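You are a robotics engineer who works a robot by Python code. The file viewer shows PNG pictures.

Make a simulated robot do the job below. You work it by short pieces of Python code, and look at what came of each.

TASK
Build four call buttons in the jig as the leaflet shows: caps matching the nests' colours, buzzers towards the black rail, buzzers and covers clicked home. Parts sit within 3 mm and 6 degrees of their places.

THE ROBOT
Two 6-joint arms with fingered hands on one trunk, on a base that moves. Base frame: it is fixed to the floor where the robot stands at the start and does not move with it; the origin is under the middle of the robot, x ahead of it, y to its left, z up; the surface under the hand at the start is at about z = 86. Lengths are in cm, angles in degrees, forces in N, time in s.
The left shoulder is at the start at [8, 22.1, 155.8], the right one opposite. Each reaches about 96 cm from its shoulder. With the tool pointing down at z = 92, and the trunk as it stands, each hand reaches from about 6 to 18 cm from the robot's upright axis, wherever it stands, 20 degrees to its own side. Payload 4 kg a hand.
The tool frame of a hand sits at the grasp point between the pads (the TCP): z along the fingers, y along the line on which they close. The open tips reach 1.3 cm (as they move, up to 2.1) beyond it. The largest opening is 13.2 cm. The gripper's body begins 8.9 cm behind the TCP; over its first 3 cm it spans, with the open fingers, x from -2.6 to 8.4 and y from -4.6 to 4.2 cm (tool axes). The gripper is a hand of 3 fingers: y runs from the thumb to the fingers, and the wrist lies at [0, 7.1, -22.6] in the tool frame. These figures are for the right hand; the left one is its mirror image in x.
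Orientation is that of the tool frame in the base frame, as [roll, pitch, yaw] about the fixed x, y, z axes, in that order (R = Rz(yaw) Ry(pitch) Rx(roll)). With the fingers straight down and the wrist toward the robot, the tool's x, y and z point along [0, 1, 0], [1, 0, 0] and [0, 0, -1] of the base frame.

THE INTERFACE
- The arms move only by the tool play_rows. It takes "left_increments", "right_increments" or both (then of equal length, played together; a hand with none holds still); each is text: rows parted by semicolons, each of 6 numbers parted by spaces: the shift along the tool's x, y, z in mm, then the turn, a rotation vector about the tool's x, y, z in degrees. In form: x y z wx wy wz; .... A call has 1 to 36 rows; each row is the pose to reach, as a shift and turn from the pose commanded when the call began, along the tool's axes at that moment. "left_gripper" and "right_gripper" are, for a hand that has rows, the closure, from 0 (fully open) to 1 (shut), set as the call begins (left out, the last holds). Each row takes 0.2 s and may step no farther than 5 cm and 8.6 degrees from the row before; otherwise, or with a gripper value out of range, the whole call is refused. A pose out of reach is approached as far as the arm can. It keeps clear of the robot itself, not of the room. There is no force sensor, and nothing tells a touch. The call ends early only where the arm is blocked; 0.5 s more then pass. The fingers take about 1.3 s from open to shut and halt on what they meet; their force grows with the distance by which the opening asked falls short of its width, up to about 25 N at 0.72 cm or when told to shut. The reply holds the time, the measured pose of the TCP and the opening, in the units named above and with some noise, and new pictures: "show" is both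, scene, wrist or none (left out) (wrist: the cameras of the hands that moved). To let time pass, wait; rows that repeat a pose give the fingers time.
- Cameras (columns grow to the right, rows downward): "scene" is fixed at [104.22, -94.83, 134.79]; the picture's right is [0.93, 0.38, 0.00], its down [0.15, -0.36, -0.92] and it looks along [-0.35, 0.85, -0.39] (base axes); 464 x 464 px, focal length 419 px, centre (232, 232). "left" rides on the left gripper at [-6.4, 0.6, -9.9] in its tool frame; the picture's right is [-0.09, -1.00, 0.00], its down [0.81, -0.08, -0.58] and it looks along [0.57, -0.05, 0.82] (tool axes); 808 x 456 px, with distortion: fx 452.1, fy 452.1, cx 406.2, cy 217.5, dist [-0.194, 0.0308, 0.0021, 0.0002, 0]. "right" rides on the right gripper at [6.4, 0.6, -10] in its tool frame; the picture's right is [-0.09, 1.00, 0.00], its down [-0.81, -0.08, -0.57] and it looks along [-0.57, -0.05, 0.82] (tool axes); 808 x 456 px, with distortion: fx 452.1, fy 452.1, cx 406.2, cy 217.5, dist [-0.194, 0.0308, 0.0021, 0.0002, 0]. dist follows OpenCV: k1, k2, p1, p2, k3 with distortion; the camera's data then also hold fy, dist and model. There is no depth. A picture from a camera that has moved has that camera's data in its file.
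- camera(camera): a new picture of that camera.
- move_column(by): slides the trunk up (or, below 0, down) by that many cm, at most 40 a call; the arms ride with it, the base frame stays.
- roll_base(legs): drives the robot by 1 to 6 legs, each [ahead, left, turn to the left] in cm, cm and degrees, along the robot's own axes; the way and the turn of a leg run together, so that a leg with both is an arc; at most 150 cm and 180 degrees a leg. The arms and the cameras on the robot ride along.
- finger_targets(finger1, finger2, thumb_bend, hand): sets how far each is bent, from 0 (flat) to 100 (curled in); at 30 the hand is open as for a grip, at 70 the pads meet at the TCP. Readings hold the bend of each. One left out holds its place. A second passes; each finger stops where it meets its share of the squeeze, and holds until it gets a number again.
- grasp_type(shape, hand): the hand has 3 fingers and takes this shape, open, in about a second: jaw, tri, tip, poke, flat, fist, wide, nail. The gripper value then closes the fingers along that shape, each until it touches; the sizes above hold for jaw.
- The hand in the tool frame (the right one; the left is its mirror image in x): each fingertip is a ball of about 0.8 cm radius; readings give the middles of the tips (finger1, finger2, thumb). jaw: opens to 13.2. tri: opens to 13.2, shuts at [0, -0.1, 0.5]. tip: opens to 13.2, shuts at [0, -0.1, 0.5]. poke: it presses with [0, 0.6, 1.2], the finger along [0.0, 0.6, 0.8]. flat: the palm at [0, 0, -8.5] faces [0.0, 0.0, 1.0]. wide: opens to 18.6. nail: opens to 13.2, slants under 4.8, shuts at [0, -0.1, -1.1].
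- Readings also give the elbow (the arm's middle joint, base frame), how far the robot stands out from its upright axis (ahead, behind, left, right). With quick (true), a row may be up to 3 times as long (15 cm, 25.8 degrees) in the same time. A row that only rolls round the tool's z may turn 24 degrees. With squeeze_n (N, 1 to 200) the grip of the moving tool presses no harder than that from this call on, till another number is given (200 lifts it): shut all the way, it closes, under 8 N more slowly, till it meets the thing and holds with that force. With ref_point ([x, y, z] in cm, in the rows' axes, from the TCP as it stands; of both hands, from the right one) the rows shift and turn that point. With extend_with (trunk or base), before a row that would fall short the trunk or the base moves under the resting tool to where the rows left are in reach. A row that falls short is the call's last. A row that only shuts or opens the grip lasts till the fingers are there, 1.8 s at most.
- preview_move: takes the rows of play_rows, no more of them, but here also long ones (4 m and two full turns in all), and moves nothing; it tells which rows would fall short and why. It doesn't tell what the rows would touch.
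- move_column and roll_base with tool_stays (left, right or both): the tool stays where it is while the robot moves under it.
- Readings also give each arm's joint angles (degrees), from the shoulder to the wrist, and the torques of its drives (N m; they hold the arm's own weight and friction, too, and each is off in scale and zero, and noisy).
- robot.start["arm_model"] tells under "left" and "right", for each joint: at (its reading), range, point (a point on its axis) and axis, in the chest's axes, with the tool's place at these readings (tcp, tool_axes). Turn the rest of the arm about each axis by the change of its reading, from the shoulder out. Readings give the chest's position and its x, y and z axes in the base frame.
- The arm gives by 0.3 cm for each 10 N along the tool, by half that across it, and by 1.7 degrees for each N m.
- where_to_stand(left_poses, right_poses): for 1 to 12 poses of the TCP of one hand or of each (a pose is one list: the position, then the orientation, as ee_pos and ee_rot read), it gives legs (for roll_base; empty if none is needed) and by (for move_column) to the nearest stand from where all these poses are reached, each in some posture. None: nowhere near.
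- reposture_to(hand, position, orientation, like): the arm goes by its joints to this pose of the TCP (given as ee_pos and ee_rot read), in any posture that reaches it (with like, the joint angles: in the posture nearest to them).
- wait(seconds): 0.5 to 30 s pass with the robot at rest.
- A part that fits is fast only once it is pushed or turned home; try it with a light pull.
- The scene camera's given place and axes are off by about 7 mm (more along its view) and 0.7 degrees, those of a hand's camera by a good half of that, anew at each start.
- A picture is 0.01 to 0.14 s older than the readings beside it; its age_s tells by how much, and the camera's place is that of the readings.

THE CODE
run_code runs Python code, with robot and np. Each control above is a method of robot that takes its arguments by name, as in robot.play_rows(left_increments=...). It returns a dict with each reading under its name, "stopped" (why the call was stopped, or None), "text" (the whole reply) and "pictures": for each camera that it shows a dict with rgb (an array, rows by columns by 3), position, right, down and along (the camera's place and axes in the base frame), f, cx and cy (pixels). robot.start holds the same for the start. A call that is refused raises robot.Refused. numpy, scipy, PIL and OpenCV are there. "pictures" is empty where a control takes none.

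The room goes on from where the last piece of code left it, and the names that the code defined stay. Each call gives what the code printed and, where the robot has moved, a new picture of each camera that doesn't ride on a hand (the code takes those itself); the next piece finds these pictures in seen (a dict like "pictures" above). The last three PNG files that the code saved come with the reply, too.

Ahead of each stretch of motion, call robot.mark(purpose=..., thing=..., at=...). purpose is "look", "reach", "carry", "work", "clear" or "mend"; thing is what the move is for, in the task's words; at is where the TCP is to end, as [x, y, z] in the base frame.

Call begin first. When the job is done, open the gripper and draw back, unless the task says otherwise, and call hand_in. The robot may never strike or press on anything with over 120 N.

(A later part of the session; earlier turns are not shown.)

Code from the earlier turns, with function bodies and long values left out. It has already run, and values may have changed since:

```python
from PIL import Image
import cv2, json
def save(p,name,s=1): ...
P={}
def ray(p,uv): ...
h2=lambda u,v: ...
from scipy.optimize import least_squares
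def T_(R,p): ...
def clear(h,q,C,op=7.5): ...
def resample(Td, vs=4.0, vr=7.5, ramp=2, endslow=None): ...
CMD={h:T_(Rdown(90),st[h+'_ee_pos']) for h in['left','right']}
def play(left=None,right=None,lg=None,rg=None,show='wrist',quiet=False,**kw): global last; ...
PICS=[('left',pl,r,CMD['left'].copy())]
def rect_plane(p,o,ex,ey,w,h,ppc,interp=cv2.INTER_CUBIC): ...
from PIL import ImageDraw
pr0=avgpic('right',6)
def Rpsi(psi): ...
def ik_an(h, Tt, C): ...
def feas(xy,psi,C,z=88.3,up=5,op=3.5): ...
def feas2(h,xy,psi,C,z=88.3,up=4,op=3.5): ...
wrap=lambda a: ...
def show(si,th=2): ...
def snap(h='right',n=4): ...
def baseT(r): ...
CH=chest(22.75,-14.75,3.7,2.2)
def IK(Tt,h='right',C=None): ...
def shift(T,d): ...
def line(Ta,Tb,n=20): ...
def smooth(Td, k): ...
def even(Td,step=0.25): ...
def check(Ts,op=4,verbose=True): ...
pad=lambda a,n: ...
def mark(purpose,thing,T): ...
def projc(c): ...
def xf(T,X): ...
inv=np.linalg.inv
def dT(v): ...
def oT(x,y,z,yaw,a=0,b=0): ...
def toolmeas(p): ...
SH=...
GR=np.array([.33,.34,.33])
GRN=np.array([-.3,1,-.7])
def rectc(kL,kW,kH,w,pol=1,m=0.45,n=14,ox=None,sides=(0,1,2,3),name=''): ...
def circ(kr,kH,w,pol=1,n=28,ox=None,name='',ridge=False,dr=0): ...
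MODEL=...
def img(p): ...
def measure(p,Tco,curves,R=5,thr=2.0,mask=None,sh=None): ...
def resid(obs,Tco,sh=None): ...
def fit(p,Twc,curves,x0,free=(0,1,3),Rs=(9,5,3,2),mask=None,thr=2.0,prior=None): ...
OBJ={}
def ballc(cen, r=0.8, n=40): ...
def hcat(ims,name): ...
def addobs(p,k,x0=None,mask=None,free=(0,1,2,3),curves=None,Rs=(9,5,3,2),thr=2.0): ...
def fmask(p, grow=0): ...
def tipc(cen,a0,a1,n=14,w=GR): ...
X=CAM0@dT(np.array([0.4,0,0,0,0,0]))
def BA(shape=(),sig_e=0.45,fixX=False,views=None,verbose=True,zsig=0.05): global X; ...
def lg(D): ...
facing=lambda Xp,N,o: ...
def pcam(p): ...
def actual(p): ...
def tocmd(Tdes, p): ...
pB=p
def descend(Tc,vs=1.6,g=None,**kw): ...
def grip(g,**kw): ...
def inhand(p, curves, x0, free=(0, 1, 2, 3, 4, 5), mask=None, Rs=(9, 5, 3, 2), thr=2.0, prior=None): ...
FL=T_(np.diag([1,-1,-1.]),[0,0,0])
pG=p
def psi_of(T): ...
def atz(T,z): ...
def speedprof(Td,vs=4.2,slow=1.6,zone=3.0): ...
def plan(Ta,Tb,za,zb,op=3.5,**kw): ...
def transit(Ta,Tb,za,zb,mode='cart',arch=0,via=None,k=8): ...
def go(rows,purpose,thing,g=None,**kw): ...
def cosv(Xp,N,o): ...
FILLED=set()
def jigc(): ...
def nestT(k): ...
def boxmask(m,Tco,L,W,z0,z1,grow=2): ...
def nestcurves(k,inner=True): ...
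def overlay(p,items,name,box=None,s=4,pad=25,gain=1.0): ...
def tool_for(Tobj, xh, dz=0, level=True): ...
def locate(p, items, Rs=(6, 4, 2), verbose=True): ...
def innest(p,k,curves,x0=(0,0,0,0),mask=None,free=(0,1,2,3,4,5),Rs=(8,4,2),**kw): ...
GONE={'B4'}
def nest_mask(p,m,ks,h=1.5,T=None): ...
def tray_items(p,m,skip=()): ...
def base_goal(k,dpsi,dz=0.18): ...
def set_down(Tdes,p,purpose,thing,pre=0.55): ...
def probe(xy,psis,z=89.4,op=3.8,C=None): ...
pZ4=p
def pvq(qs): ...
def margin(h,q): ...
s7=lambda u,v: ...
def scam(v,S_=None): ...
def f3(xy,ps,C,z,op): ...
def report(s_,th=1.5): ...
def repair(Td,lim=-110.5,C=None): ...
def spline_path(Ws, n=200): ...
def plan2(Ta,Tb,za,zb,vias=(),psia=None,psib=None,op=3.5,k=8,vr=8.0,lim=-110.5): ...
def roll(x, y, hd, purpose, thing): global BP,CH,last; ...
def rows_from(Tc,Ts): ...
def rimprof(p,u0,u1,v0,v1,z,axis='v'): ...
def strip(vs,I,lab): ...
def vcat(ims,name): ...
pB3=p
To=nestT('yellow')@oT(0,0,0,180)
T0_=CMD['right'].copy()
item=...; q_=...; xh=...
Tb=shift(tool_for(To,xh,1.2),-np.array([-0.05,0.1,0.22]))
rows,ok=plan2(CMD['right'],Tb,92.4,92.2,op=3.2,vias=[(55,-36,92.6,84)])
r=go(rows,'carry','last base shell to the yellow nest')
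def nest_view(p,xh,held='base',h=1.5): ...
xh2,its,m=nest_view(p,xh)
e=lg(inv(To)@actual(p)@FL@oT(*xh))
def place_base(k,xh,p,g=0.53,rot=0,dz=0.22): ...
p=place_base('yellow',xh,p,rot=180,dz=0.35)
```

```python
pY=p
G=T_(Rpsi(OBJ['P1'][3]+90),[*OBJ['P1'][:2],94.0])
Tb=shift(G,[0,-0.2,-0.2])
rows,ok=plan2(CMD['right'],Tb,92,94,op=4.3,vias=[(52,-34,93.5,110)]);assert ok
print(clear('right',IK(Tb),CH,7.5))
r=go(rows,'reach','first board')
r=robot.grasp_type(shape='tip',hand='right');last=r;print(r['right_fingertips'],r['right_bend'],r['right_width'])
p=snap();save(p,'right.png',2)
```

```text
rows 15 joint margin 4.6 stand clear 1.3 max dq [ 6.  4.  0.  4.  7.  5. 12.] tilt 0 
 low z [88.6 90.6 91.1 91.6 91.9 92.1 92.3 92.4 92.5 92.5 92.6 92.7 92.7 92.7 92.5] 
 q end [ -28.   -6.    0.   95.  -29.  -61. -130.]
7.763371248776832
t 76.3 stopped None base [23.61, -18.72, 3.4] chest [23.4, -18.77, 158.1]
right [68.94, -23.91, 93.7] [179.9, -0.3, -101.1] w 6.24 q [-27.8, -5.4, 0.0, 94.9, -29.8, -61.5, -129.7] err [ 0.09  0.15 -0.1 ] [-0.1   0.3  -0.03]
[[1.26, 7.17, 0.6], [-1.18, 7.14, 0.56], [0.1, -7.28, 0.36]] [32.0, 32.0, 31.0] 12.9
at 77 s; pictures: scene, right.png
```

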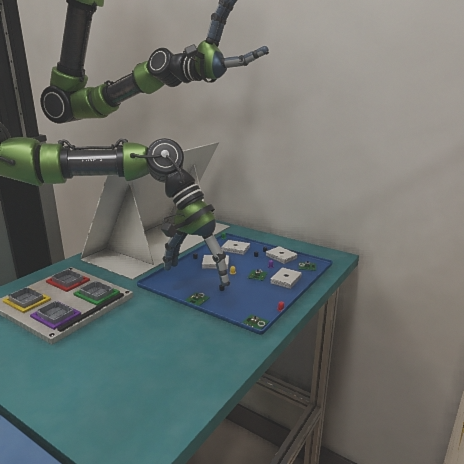

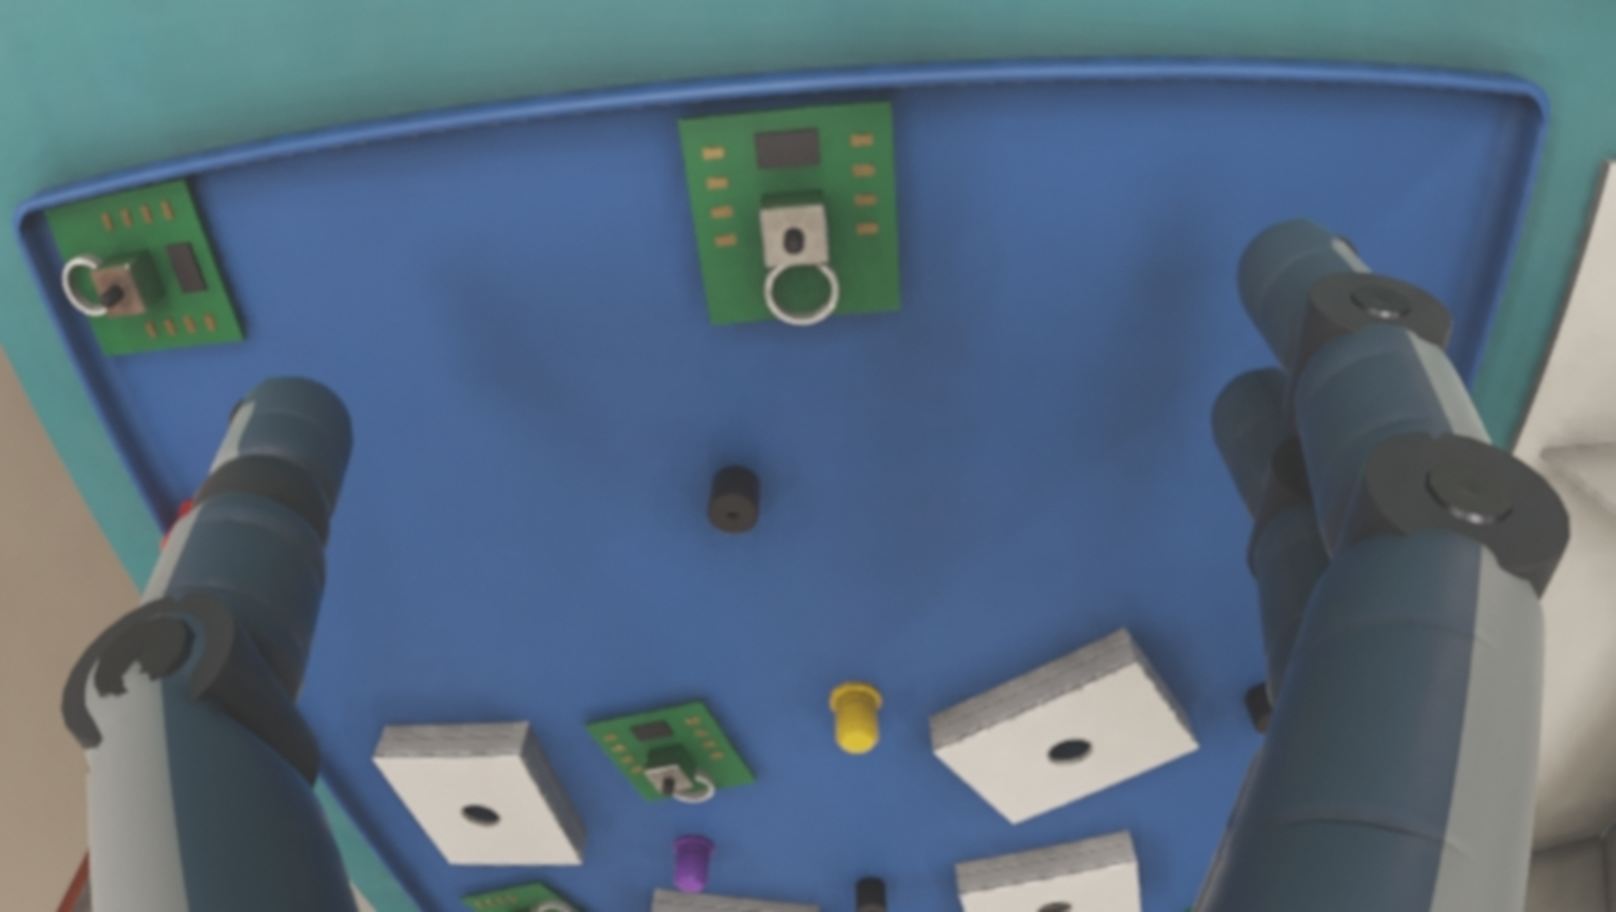

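```python
pP=p;m=fmask(p);its=locate(p,tray_items(p,m))
for k in['P1','P2','P3']:print(addobs(p,k,mask=m,Rs=(4,3,2),free=(0,1,3))[::2])
G=T_(Rpsi(OBJ['P1'][3]+90),[*OBJ['P1'][:2],90.6])
Tc=tocmd(G,p);mark('reach','first board',Tc)
rows=resample(line(CMD['right'],Tc),vs=0.8,ramp=1)
r=play(right=rows,rg=0.83,show=None,squeeze_n=6);print(r['right_fingertips'],r['right_bend'],r['right_width'])
p=snap();save(p,'right.png',2)
```

```text
located [ 68.9  -24.    93.83] psi 169.09 tilt [-0.07 -0.15] vs meas [ 0.02  0.05  0.   -0.14 -0.03 -0.06] vs cmd [0.05 0.06 0.03] 295 med 0.16
(array([ 68.84, -23.86,  86.64,  78.88,   0.  ,   0.  ]), (106, 0.13, 0.95))
(array([ 83.46, -27.43,  86.66, -12.55,   0.  ,   0.  ]), (97, 0.15, 0.97))
(array([77.61, -8.2 , 86.63, 93.08,  0.  ,  0.  ]), (93, 0.18, 0.99))
t 79.8 stopped None base [23.61, -18.72, 3.4] chest [23.4, -18.76, 158.1]
right [68.6, -23.79, 90.62] [179.8, 0.3, -100.9] w 2.14 q [-27.9, -5.0, 0.0, 89.4, -30.9, -56.9, -126.6] err [-0.19  0.13  0.05] [-0.24 -0.13 -0.45]
[[1.17, 2.02, 0.55], [-1.29, 1.84, 0.55], [0.03, -1.98, 0.46]] [63.0, 63.0, 63.0] 2.14
at 80 s; pictures: scene, right.png
```

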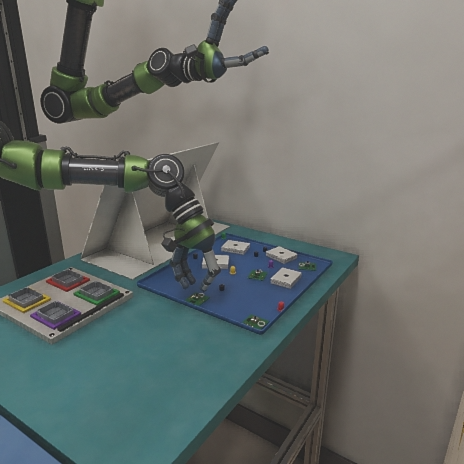

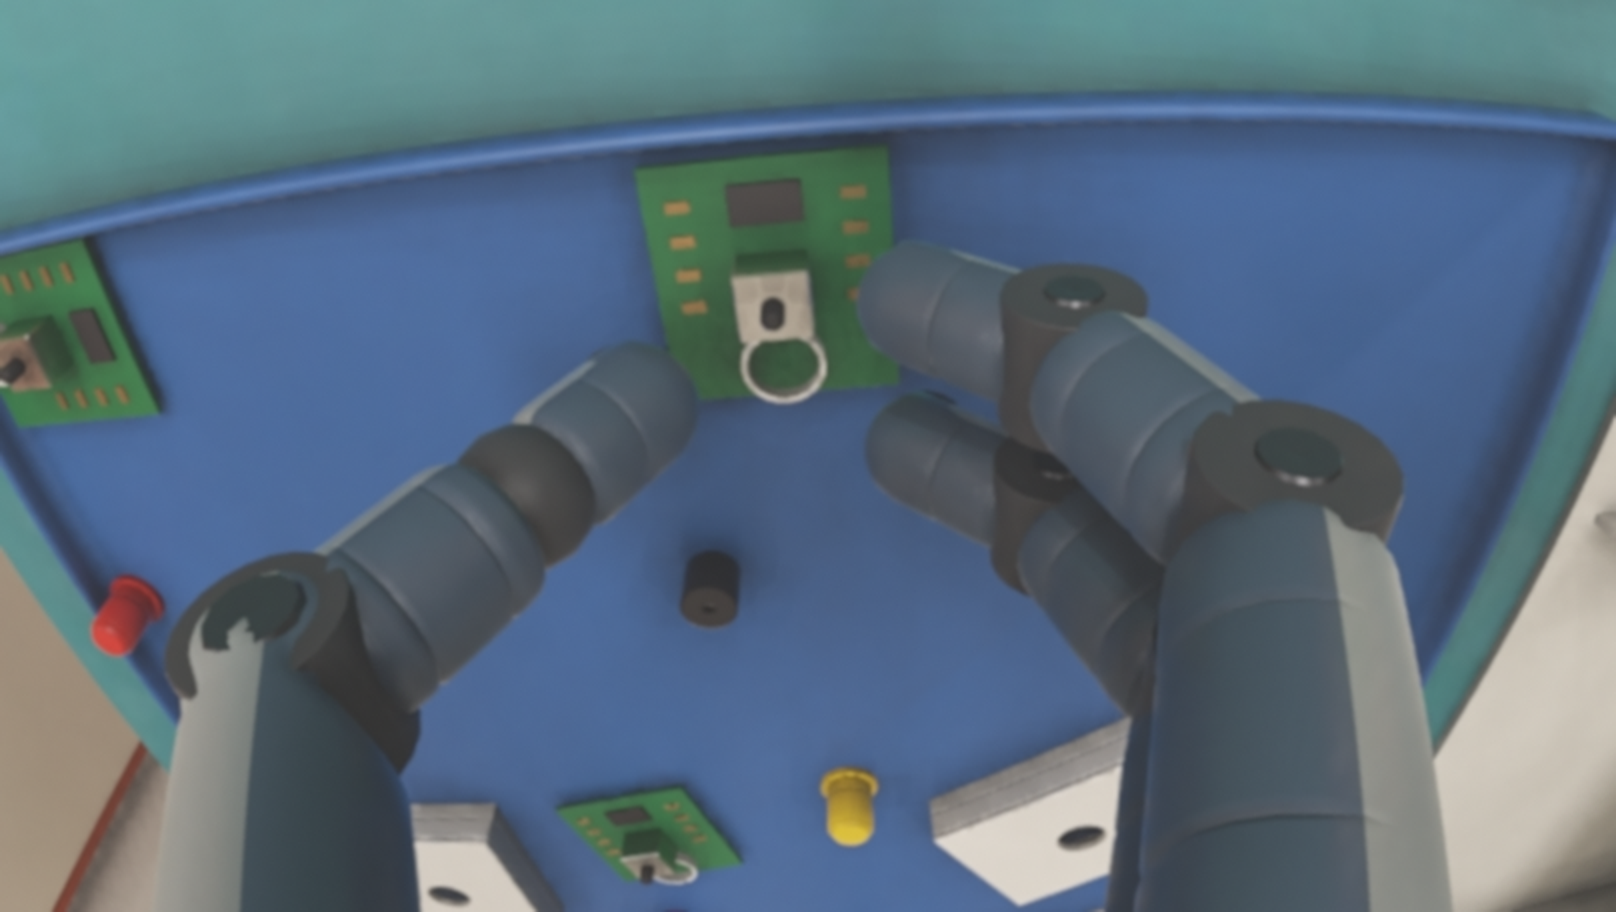

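```python
pH=p
tc=dict(P['right']);tc.update(position=X[:3,3],right=X[:3,0],down=X[:3,1],along=X[:3,2])
def onx(uv,x):
    v=ray(tc,h2(*uv))[0];o=X[:3,3];return o+v*(x-o[0])/v[0]
for w,tip,a,b in[(13.2,(7.4,.5),(1395,299),(1467,486)),(6.6,(4.17,.5),(1248,297),(1437,484)),(4.2,(3.0,.5),(1160,292),(1378,466)),(2.14,(1.93,.55),(1075,291),(1298,456))]:
    for xo in(2.0,2.2):
        A=onx(a,xo);B=onx(b,xo+.1);d=A[1:]-np.array(tip);print(w,xo,A,B,'distal len %.2f slant %.0f'%(np.linalg.norm(d),np.degrees(np.arctan2(d[0],-d[1]))),'mid len %.2f'%np.linalg.norm(A-B))
# shell inside: from the two close views of the yellow shell and the green/purple views
def bview(pp,k,z,name=None,ppc=110):
    T=nestT(k);q=pcam(pp);im=rect_plane(q,xf(T,[-3.4,2.7,z])[0],T[:3,0],-T[:3,1],6.8,5.4,ppc);im=Image.fromarray(np.clip(im*1.3,0,255).astype(np.uint8));d=ImageDraw.Draw(im)
    for x in np.arange(-3,3.1,.5):
        for y in np.arange(-2.5,2.6,.5):a,b=(x+3.4)*ppc,(2.7-y)*ppc;d.ellipse([a-1.5,b-1.5,a+1.5,b+1.5],fill=(255,255,0) if x%1 or y%1 else(255,0,0))
    if name:im.save(name)
    return im
hcat([bview(pY,'yellow',0.25),bview(pY,'yellow',1.42)],'a.png')
print(inv(nestT('yellow'))@np.r_[pcam(pY)['position'],1])
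```

```text
13.2 2.0 [ 2.    6.96 -1.71] [ 2.1   5.75 -4.95] distal len 2.26 slant -11 mid len 3.45
13.2 2.2 [ 2.2   6.69 -2.08] [ 2.3   5.53 -5.17] distal len 2.67 slant -15 mid len 3.31
6.6 2.0 [ 2.    5.28 -1.51] [ 2.1   5.5  -4.89] distal len 2.30 slant 29 mid len 3.38
6.6 2.2 [ 2.2   5.08 -1.89] [ 2.3   5.29 -5.11] distal len 2.56 slant 21 mid len 3.24
4.2 2.0 [ 2.    4.36 -1.29] [ 2.1   5.11 -4.6 ] distal len 2.25 slant 37 mid len 3.40
4.2 2.2 [ 2.2   4.21 -1.67] [ 2.3   4.92 -4.84] distal len 2.49 slant 29 mid len 3.25
2.14 2.0 [ 2.    3.45 -1.15] [ 2.1   4.49 -4.39] distal len 2.28 slant 42 mid len 3.41
2.14 2.2 [ 2.2   3.34 -1.54] [ 2.3   4.33 -4.64] distal len 2.52 slant 34 mid len 3.26
[-6.12  1.23 11.45  1.  ]
at 80 s; pictures: a.png
```

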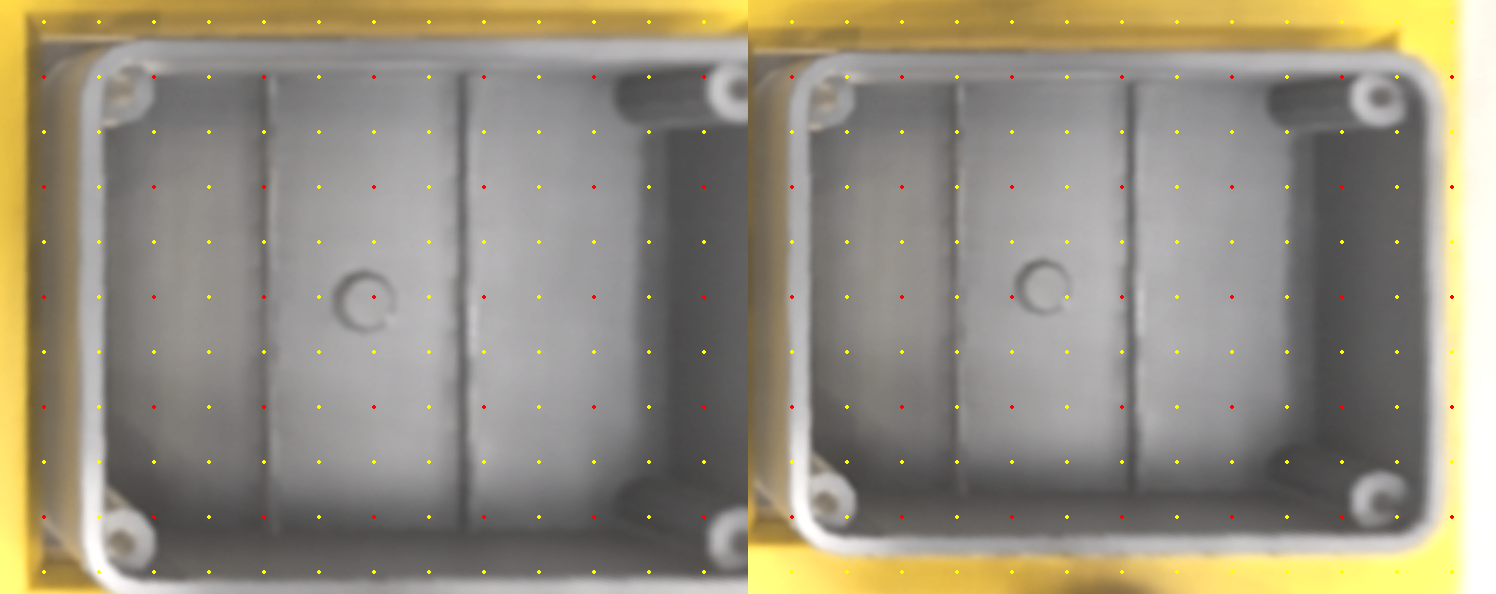

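```python
def fmask(p,grow=0):
    m=np.zeros((456,808),np.uint8);tp=np.array(p['r']['right_fingertips'])
    for i,t in enumerate(tp):
        sg=1 if i<2 else -1;y=t[1]*sg;x=[1.2,-1.2,0][i]
        ys=[0,1.93,3.0,4.17,7.4];k1=np.array([x,sg*np.interp(y,ys,[1.75,3.45,4.36,5.28,6.96]),np.interp(y,ys,[-.9,-1.15,-1.29,-1.51,-1.71])]);k2=np.array([x,sg*np.interp(y,ys,[3.3,4.49,5.11,5.5,5.75]),-4.6]);k3=np.array([x,sg*2.6,-8.3])
        t0=np.array([x,t[1],t[2]])
        for a,b,r0,r1 in[(t0,k1,.83,.95),(k1,k2,1.08,1.15),(k2,k3,1.25,1.2)]:
            for s in np.linspace(0,1,12):
                c=xf(inv(X),a+(b-a)*s)[0]
                if c[2]<1.5 or np.hypot(c[0],c[1])>1.6*c[2]:continue
                u=projc(c[None])[0];cv2.circle(m,(int(u[0]),int(u[1])),int((r0+(r1-r0)*s)*452/np.linalg.norm(c)*1.04+grow+1),1,-1)
    return m
m=fmask(p);its=locate(p,tray_items(p,m))
def pcb_goal(k,dpsi,zc=1.19): return T_(Rpsi(OBJ[k][3]+dpsi),[*OBJ[k][:2],OBJ[k][2]+zc+0.53])
G=pcb_goal('P1',90)
set_down(G,p,'reach','first board',pre=0.9)
p=snap();m=fmask(p)
xh,item,q_=inhand(p,MODEL['pcb'],(0,0,-1.72,180),mask=m,free=(0,1,2,3));print(xh,q_)
q=dict(p);q['f32']=img(p)*(1-0.25*m[...,None]);overlay(q,[item],'a.png',box=(150,30,650,330),s=3,gain=1.2)
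```

```text
located [ 68.66 -23.88  90.73] psi 169.10 tilt [-0.31  0.31] vs meas [ 0.07 -0.01 -0.04 -0.11 -0.01 -0.06] vs cmd [-0.13  0.04  0.15] 233 med 0.18
t 81.1 stopped None base [23.61, -18.72, 3.4] chest [23.41, -18.76, 158.1]
right [69.03, -23.91, 88.47] [-180.0, -0.3, -101.4] w 2.15 q [-28.0, -3.7, 0.0, 84.0, -33.2, -53.8, -123.4] err [ 0.05 -0.01  0.27] [-0.4   0.22 -0.18]
[ -0.07  -0.02  -1.66 180.22   0.     0.  ] (76, 0.16, 0.97)
at 81 s; pictures: scene, a.png
```

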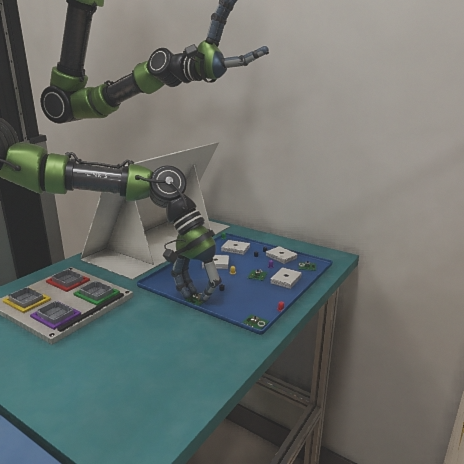

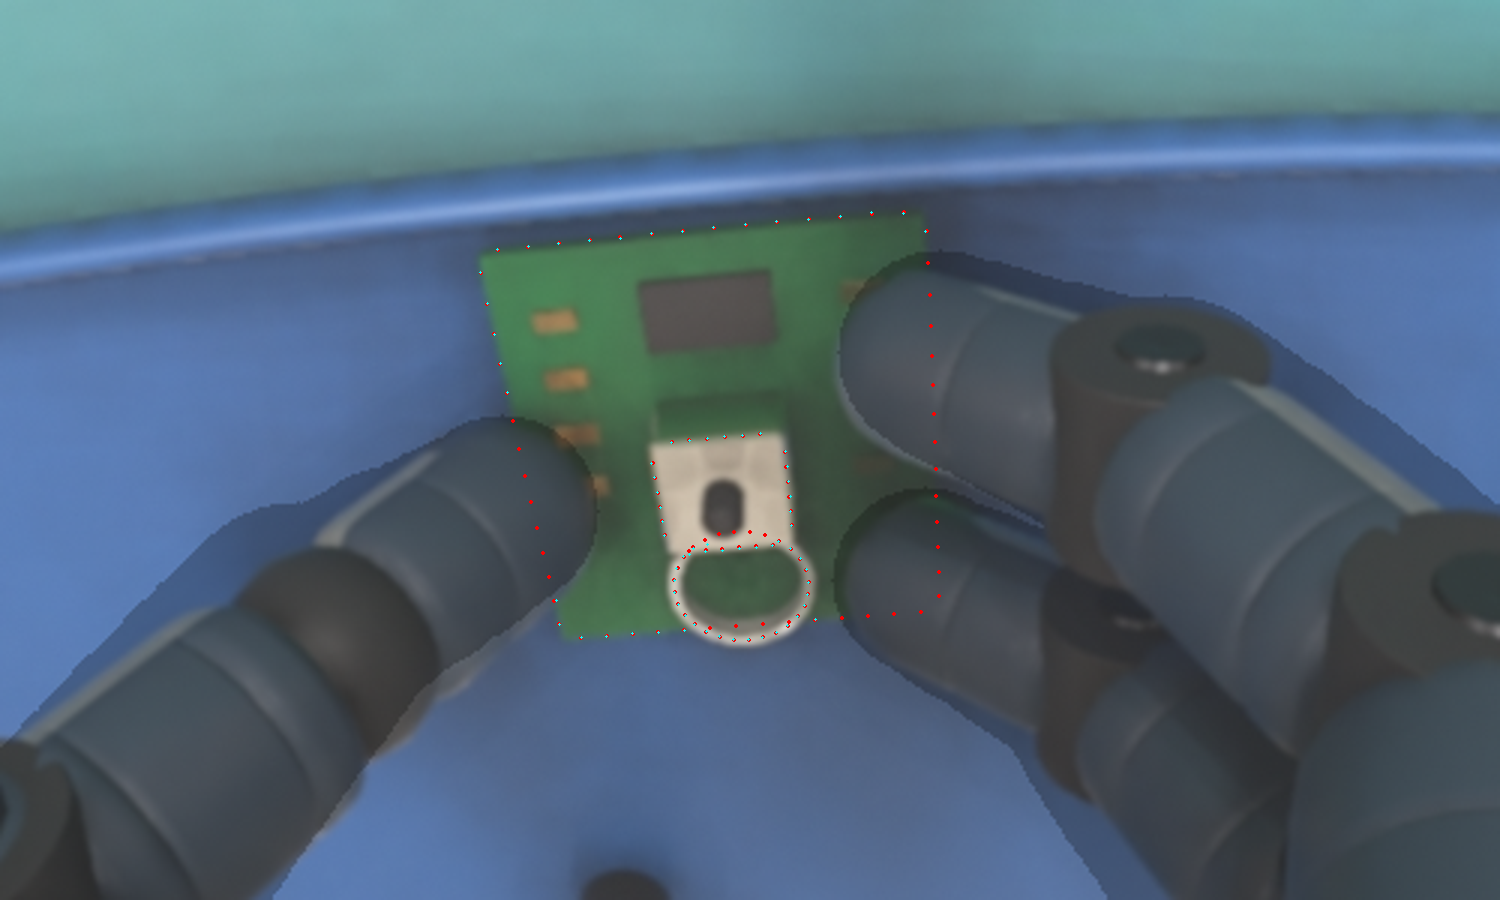

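```python
r=grip(1,squeeze_n=5)
p=snap();m=fmask(p)
xh,item,q_=inhand(p,MODEL['pcb'],xh[:4],mask=m);print(xh,q_)
overlay(p,[item],'a.png',box=(200,50,600,300),s=4,gain=1.2)
```

```text
t 82.3 stopped None base [23.61, -18.72, 3.4] chest [23.41, -18.76, 158.1]
right [69.0, -23.93, 88.47] [-180.0, -0.3, -101.4] w 0.32 q [-28.0, -3.8, 0.0, 84.0, -33.2, -53.8, -123.4] err [ 0.02 -0.03  0.27] [-0.4   0.22 -0.18]
[[1.18, 0.79, 0.52], [-1.26, 1.12, 0.55], [-0.05, -1.23, 0.4]] [70.0, 68.0, 68.0]
[ -0.07  -0.05  -1.65 174.72   0.32  -0.55] (49, 0.12, 0.98)
at 82 s; pictures: scene, a.png
```

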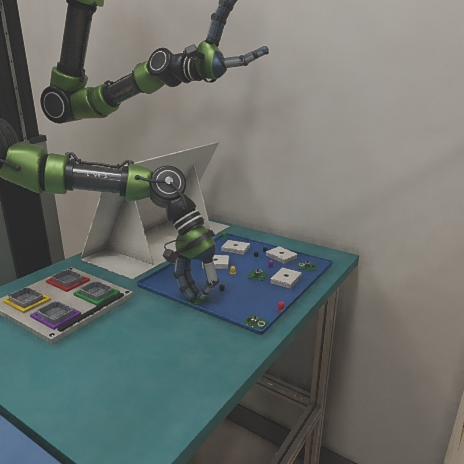

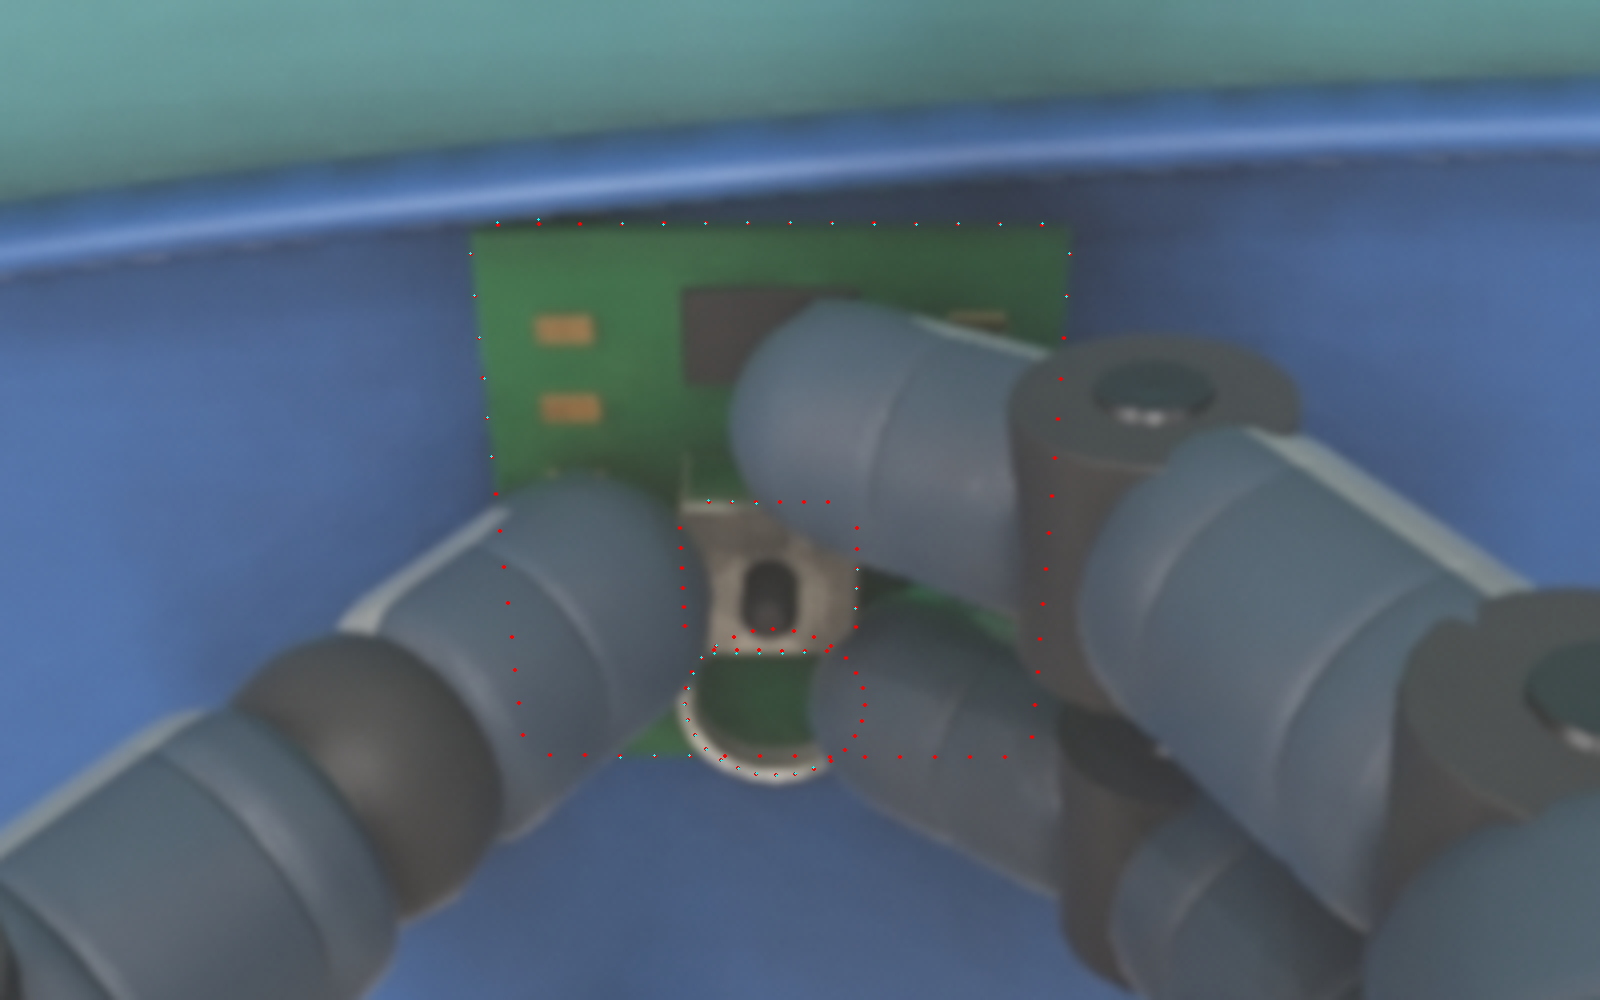

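```python
T0_=CMD['right'].copy();rows=[shift(T0_,[0,0.03*i,z]) for i,z in enumerate([0.4,1.1,1.9,2.7,3.4])]
mark('carry','first board to the yellow nest',rows[-1]);r=play(right=rows,show=None);print(r['right_fingertips'])
p=snap();m=fmask(p)
xh,item,q_=inhand(p,MODEL['pcb'],xh,mask=m);print(xh,q_)
overlay(p,[item],'a.png',box=(200,50,600,300),s=4,gain=1.2)
```

```text
t 83.8 stopped None base [23.61, -18.72, 3.4] chest [23.4, -18.76, 158.1]
right [68.86, -23.8, 91.64] [-180.0, -0.3, -101.4] w 0.41 q [-28.1, -5.0, 0.0, 91.1, -31.2, -58.8, -127.0] err [-0.12 -0.02  0.04] [-0.4   0.22 -0.18]
[[1.18, 0.79, 0.52], [-1.26, 1.12, 0.55], [-0.05, -1.09, 0.36]]
[ -0.08  -0.04  -1.66 173.89  -2.46  -1.48] (45, 0.15, 0.89)
at 84 s; pictures: scene, a.png
```

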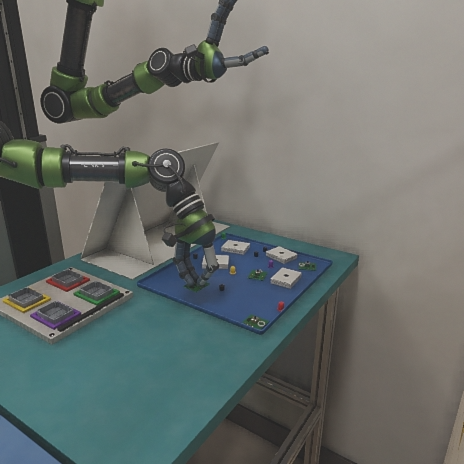

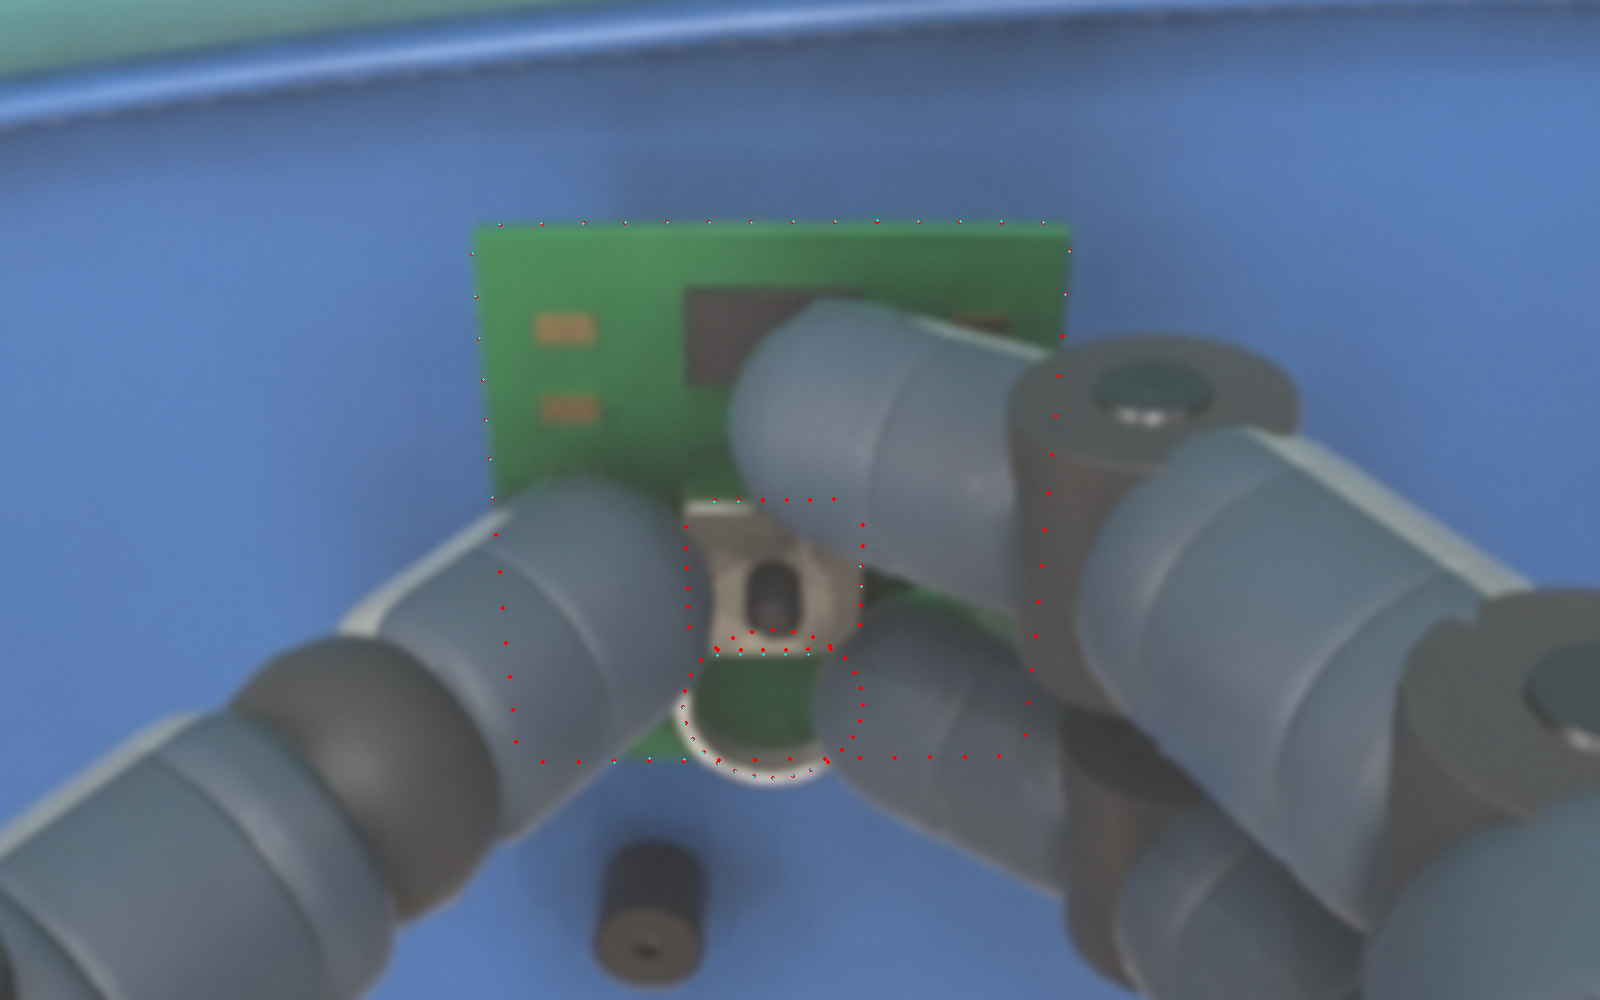

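```python
pL=p;xhP=xh.copy()
def offs(cs,fo,vis=None):
    out=[]
    for c in cs:
        def f(s,g=c['f']):
            A,B,C=g(s);return A+np.array(fo(s)),B,C
        d=dict(c,f=f)
        if vis:d['vis']=vis
        out.append(d)
    return out
SH.update(px0=-1.45,pdx=0.62,py=1.42,pl=0.22,pw=0.42,chx=-1.42,chl=0.75,chw=1.2,chh=0.26,bl=5.62,bw=4.2,qx=2.5,qy=1.85,qr=0.26,qh=1.1,qi=0.11)
PADW=np.array([1,-.5,-.2])
pads=sum([offs(rectc('pl','pw','pT',PADW,m=0.11,n=1 if False else 2,name='pad'),lambda s,i=i,b=b:[s['px0']+i*s['pdx'],b*s['py'],0]) for i in range(4) for b in(-1,1)],[])
nonf=lambda Xp,N,o:cosv(Xp,N,o)<0.12
fac=lambda Xp,N,o:cosv(Xp,N,o)>=0.12
chip=offs(rectc('chl','chw','chh',GRN,pol=-1,m=0.15,n=4,name='chip'),lambda s:[s['chx'],0,0],nonf)+offs(rectc('chl','chw','pT',GRN,pol=-1,m=0.15,n=4,name='chipb'),lambda s:[s['chx'],0,0],fac)
outl=offs(rectc('pL','pW','pT',GRN,m=0.2,name='out'),lambda s:[0,0,0],nonf)
def ringvis(Xp,N,o):
    # hidden behind the switch block?
    t=(SH['sh']-Xp[:,2])/(o[2]-Xp[:,2]);ok=np.ones(len(Xp),bool)
    for f in(0.3,0.6,1.0):
        Q=Xp+(o-Xp)*(t*f)[:,None];ok&=(np.abs(Q[:,0])>0.68)|(np.abs(Q[:,1])>0.68)
    return ok
ring=offs(circ('rr','rh',np.array([.7,.3,0]),ox='rx',ridge=True,name='ring'),lambda s:[0,0,0],ringvis)
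cube=rectc('sw','sw','sh',np.array([.7,0,.3]),m=0.2,n=5,ox='sx',name='sw')
MODEL['pcb']=outl+ring+cube+pads+chip
def postvis(Xp,N,o):
    t=(SH['bH']-Xp[:,2])/(o[2]-Xp[:,2]);Q=Xp+(o-Xp)*t[:,None];return (np.abs(Q[:,0])<2.72)&(np.abs(Q[:,1])<2.02)
posts=sum([offs(circ('qr','qh',GR,pol=1,n=10,name='post'),lambda s,a=a,b=b:[a*s['qx'],b*s['qy'],0],postvis) for a in(-1,1) for b in(-1,1)],[])
MODEL['base2']=MODEL['base']+rectc('bl','bw','bH',GR,pol=-1,m=0.7,n=10,name='rin')+posts
def fitshape(data,curves,keys,Rs=(5,3,2,2)):
    # data: (picture, Twc, x0, mask); poses keep their z
    xs=[np.array(d[2],float).copy() for d in data]
    for R in Rs:
        ob=[measure(d[0],inv(d[1])@oT(*x),curves,R,2.0,d[3]) for d,x in zip(data,xs)]
        def un(v):
            s=dict(SH);s.update(zip(keys,v[:len(keys)]));ys=[]
            for i,x in enumerate(xs):y=x.copy();y[[0,1,2,3]]=v[len(keys)+4*i:len(keys)+4*i+4];ys.append(y)
            return s,ys
        v0=np.r_[[SH[k] for k in keys],np.concatenate([x[:4] for x in xs])]
        def f(v):
            s,ys=un(v);return np.concatenate([resid(o,inv(d[1])@oT(*y),s) for o,d,y in zip(ob,data,ys)]+[(v-v0)*0.3])
        sol=least_squares(f,v0,loss='cauchy',f_scale=0.5,max_nfev=12);s,xs=un(sol.x);SH.update(s)
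    print({k:round(float(SH[k]),3) for k in keys},'med',np.median(np.abs(sol.fun)));return xs,ob
p11=PICS[10][1]
def V(pp):return actual(pp)@X
data=[(pp,V(pp),OBJ[k],fmask(pp)) for pp,k in[(pH,'P1'),(pP,'P1'),(pr0,'P1'),(pG,'P3'),(pB,'P3'),(pB3,'P2')]]
xs,ob=fitshape(data,MODEL['pcb'],['px0','pdx','py','pl','pw','chx','chl','chw','chh','pL','rx','rr','rh','sw','sh','sx'])
for x,d in zip(xs,data):print(x[:4]-d[2][:4])
a=overlay(pH,[(inv(data[0][1])@oT(*xs[0]),MODEL['pcb'],ob[0])],None,s=5)
data=[(pp,V(pp),OBJ[k],fmask(pp)) for pp,k in[(pB,'B4'),(pG,'B4'),(pZ4,'B1'),(pB3,'B3'),(pB,'B2')]]
xs,ob=fitshape(data,MODEL['base2'],['bl','bw','qx','qy','qr','qh','bW'])
for x,d in zip(xs,data):print(x[:4]-d[2][:4])
b=overlay(pB3,[(inv(data[3][1])@oT(*xs[3]),MODEL['base2'],ob[3])],None,s=4);hcat([a,b],'a.png')
```

```text
{'px0': -1.504, 'pdx': 0.607, 'py': 1.419, 'pl': 0.227, 'pw': 0.417, 'chx': -1.453, 'chl': 0.716, 'chw': 1.214, 'chh': 0.203, 'pL': 4.377, 'rx': 1.491, 'rr': 0.686, 'rh': 0.412, 'sw': 1.209, 'sh': 1.006, 'sx': 0.014} med 0.10454902384447844
[ 0.01  0.04 -0.04  0.06]
[ 0.01  0.03 -0.05  0.05]
[ 0.1  -0.12 -0.15  0.06]
[-0.09  0.06 -0.05 -0.04]
[-0.08  0.06 -0.08 -0.03]
[ 0.11 -0.03 -0.04 -0.1 ]
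{'bl': 5.634, 'bw': 4.231, 'qx': 2.583, 'qy': 1.877, 'qr': 0.263, 'qh': 1.109, 'bW': 4.624} med 0.2018982644946545
[-0.01 -0.   -0.03 -0.02]
[ 0.01 -0.01  0.05  0.19]
[ 0.   -0.02 -0.01 -0.2 ]
[ 0.01 -0.01 -0.04  0.05]
[-0.1  -0.01 -0.08 -0.01]
at 84 s; pictures: a.png
```

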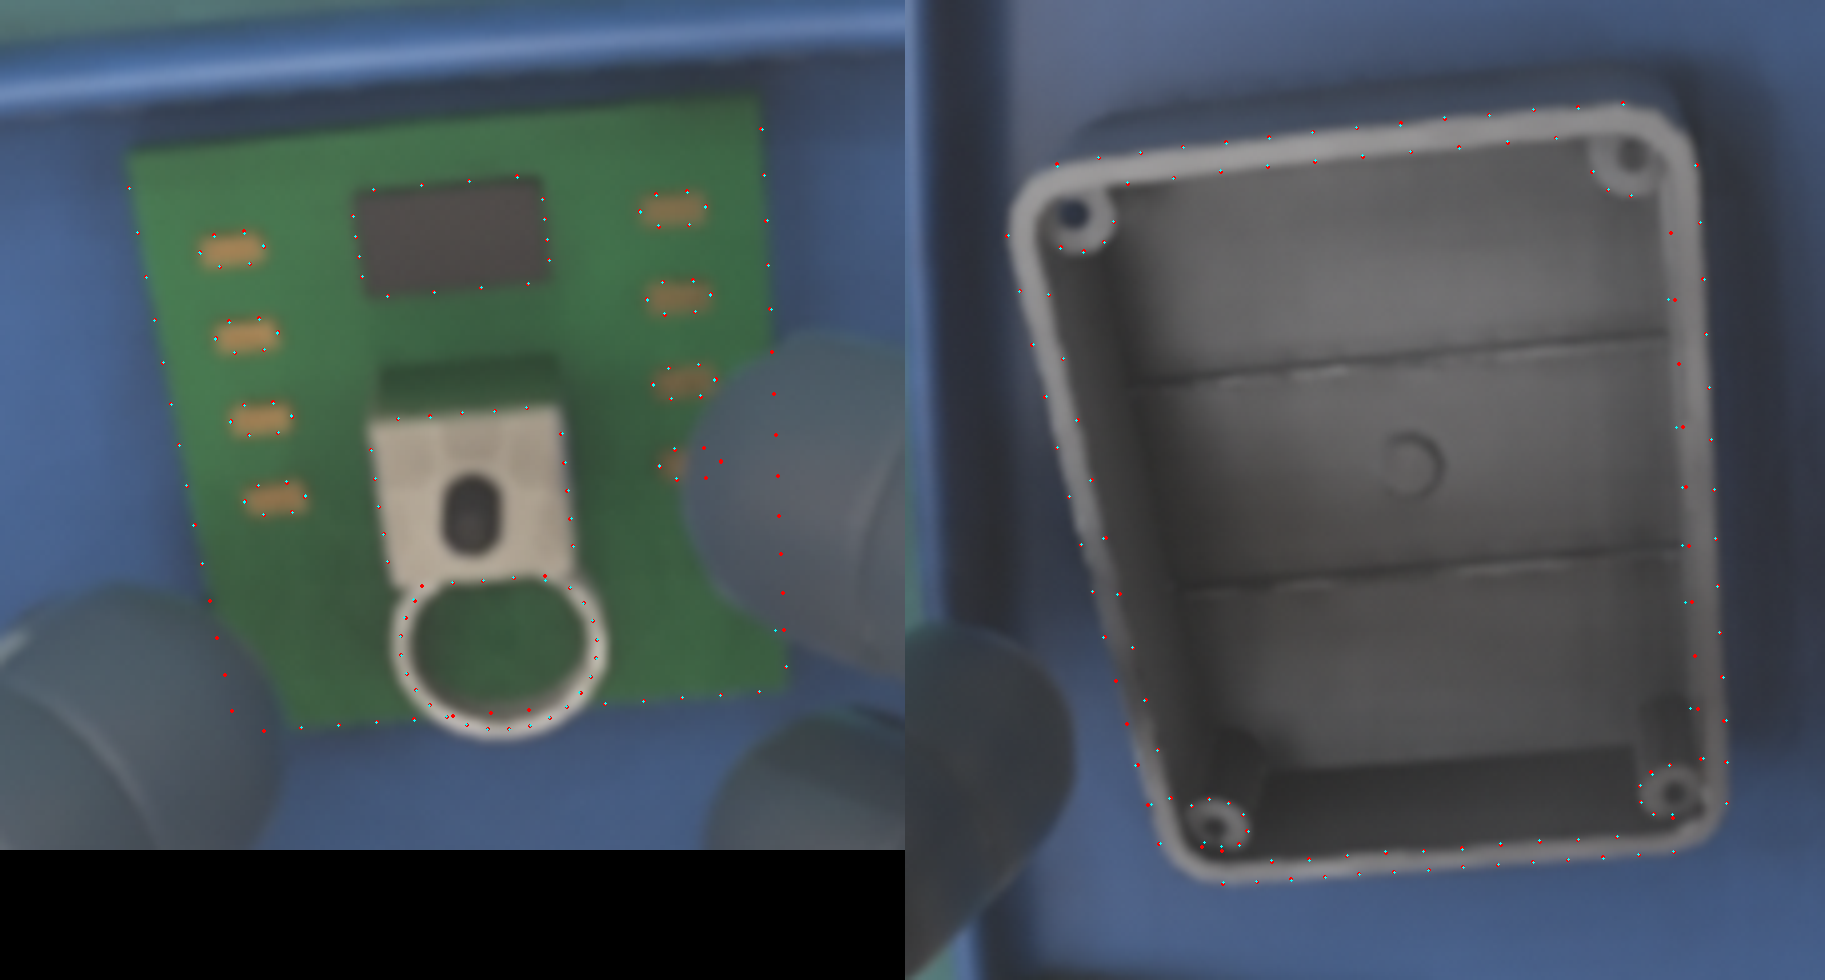

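```python
xh,item,q_=inhand(pL,MODEL['pcb'],xhP,mask=fmask(pL),Rs=(5,3,2));print(xh,q_)
x,item,q_=innest(pY,'yellow',MODEL['base2'],x0=(0,-0.1,0.07,0),mask=fmask(pY),free=(0,1,2,3),Rs=(4,3,2));print(x,q_)
BOFF={'yellow':x.copy()}
GONE.add('P1')
def seatT(k,z=0.0): return nestT(k)@oT(BOFF[k][0],BOFF[k][1],0.07+z,BOFF[k][3])
To=seatT('yellow',0.17)
Tb=shift(tool_for(To,xh,1.75),-np.array([0.06,0.12,0.14]));print(Tb[:3,3],psi_of(Tb))
rows,ok=plan2(CMD['right'],Tb,92.6,92.4,op=2,vias=[(53,-35,92.8,115)]);assert ok
r=go(rows,'carry','first board to the yellow nest')
p=snap()
def over_nest(p,k,xh,held='pcb',verbose=True):
    m=fmask(p);xh2,item,q_=inhand(p,MODEL[held],xh,mask=m,Rs=(5,3,2));print('in hand',xh2,q_)
    if held=='pcb':boxmask(m,item[0],SH['pL'],SH['pW'],0,SH['pT'],grow=3)
    m2=nest_mask(p,m.copy(),FILLED,1.5)
    its=locate(p,[(oT(*OBJ['jig']),jigc(),m2)])
    xb,itb,q_=innest(p,k,MODEL['base2'],x0=[*BOFF[k][:2],0.07,BOFF[k][3]],mask=m,free=(0,1,3),Rs=(4,3,2));print('shell in nest',xb,q_,'was',BOFF[k][[0,1,3]])
    return xh2,xb,its+[item,itb]
xh,xb,its=over_nest(p,'yellow',xh);print('board vs seat',lg(inv(To)@actual(p)@FL@oT(*xh)))
overlay(p,its,'a.png',box=(180,0,620,330),s=3,gain=1.1)
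```

```text
[ -0.14  -0.03  -1.69 173.78  -2.1   -0.87] (52, 0.12, 1.0)
[ 0.01 -0.09  0.    0.33  0.    0.  ] (93, 0.35, 0.87)
[ 36.1  -39.41  91.09] 84.4622595460613
rows 14 joint margin 4.8 stand clear 2.3 max dq [ 8.  4.  0.  3.  7.  5. 12.] tilt 0 
 low z [91.  91.4 91.4 91.4 91.5 91.5 91.5 91.5 91.5 91.4 91.3 91.2 90.6 89.8] 
 q end [ -58.  -42.    0.  114.  -15. -109.  -23.]
t 87.8 stopped None base [23.61, -18.72, 3.4] chest [23.37, -19.02, 158.04]
right [36.19, -39.38, 91.25] [-179.8, -0.3, 174.5] w 0.0 q [-58.5, -41.8, 0.0, 114.5, -15.1, -110.1, -23.0] err [0.09 0.03 0.16] [ 0.2   0.3  -0.04]
in hand [  5.15  -1.1    4.73 183.29  26.61 -42.81] (11, 0.12, 0.91)
located [ 36.31 -39.29  91.29] psi 84.65 tilt [-0.24 -0.22] vs meas [ 0.    0.09 -0.04  0.02 -0.03 -0.08] vs cmd [0.21 0.12 0.2 ] 62 med 0.08
shell in nest [ 0.01 -0.09  0.07  0.33  0.    0.  ] (0, nan, nan) was [ 0.01 -0.09  0.33]
board vs seat [ -5.22   0.53   8.24  29.92 -40.24   9.1 ]
at 88 s; pictures: scene, a.png
```

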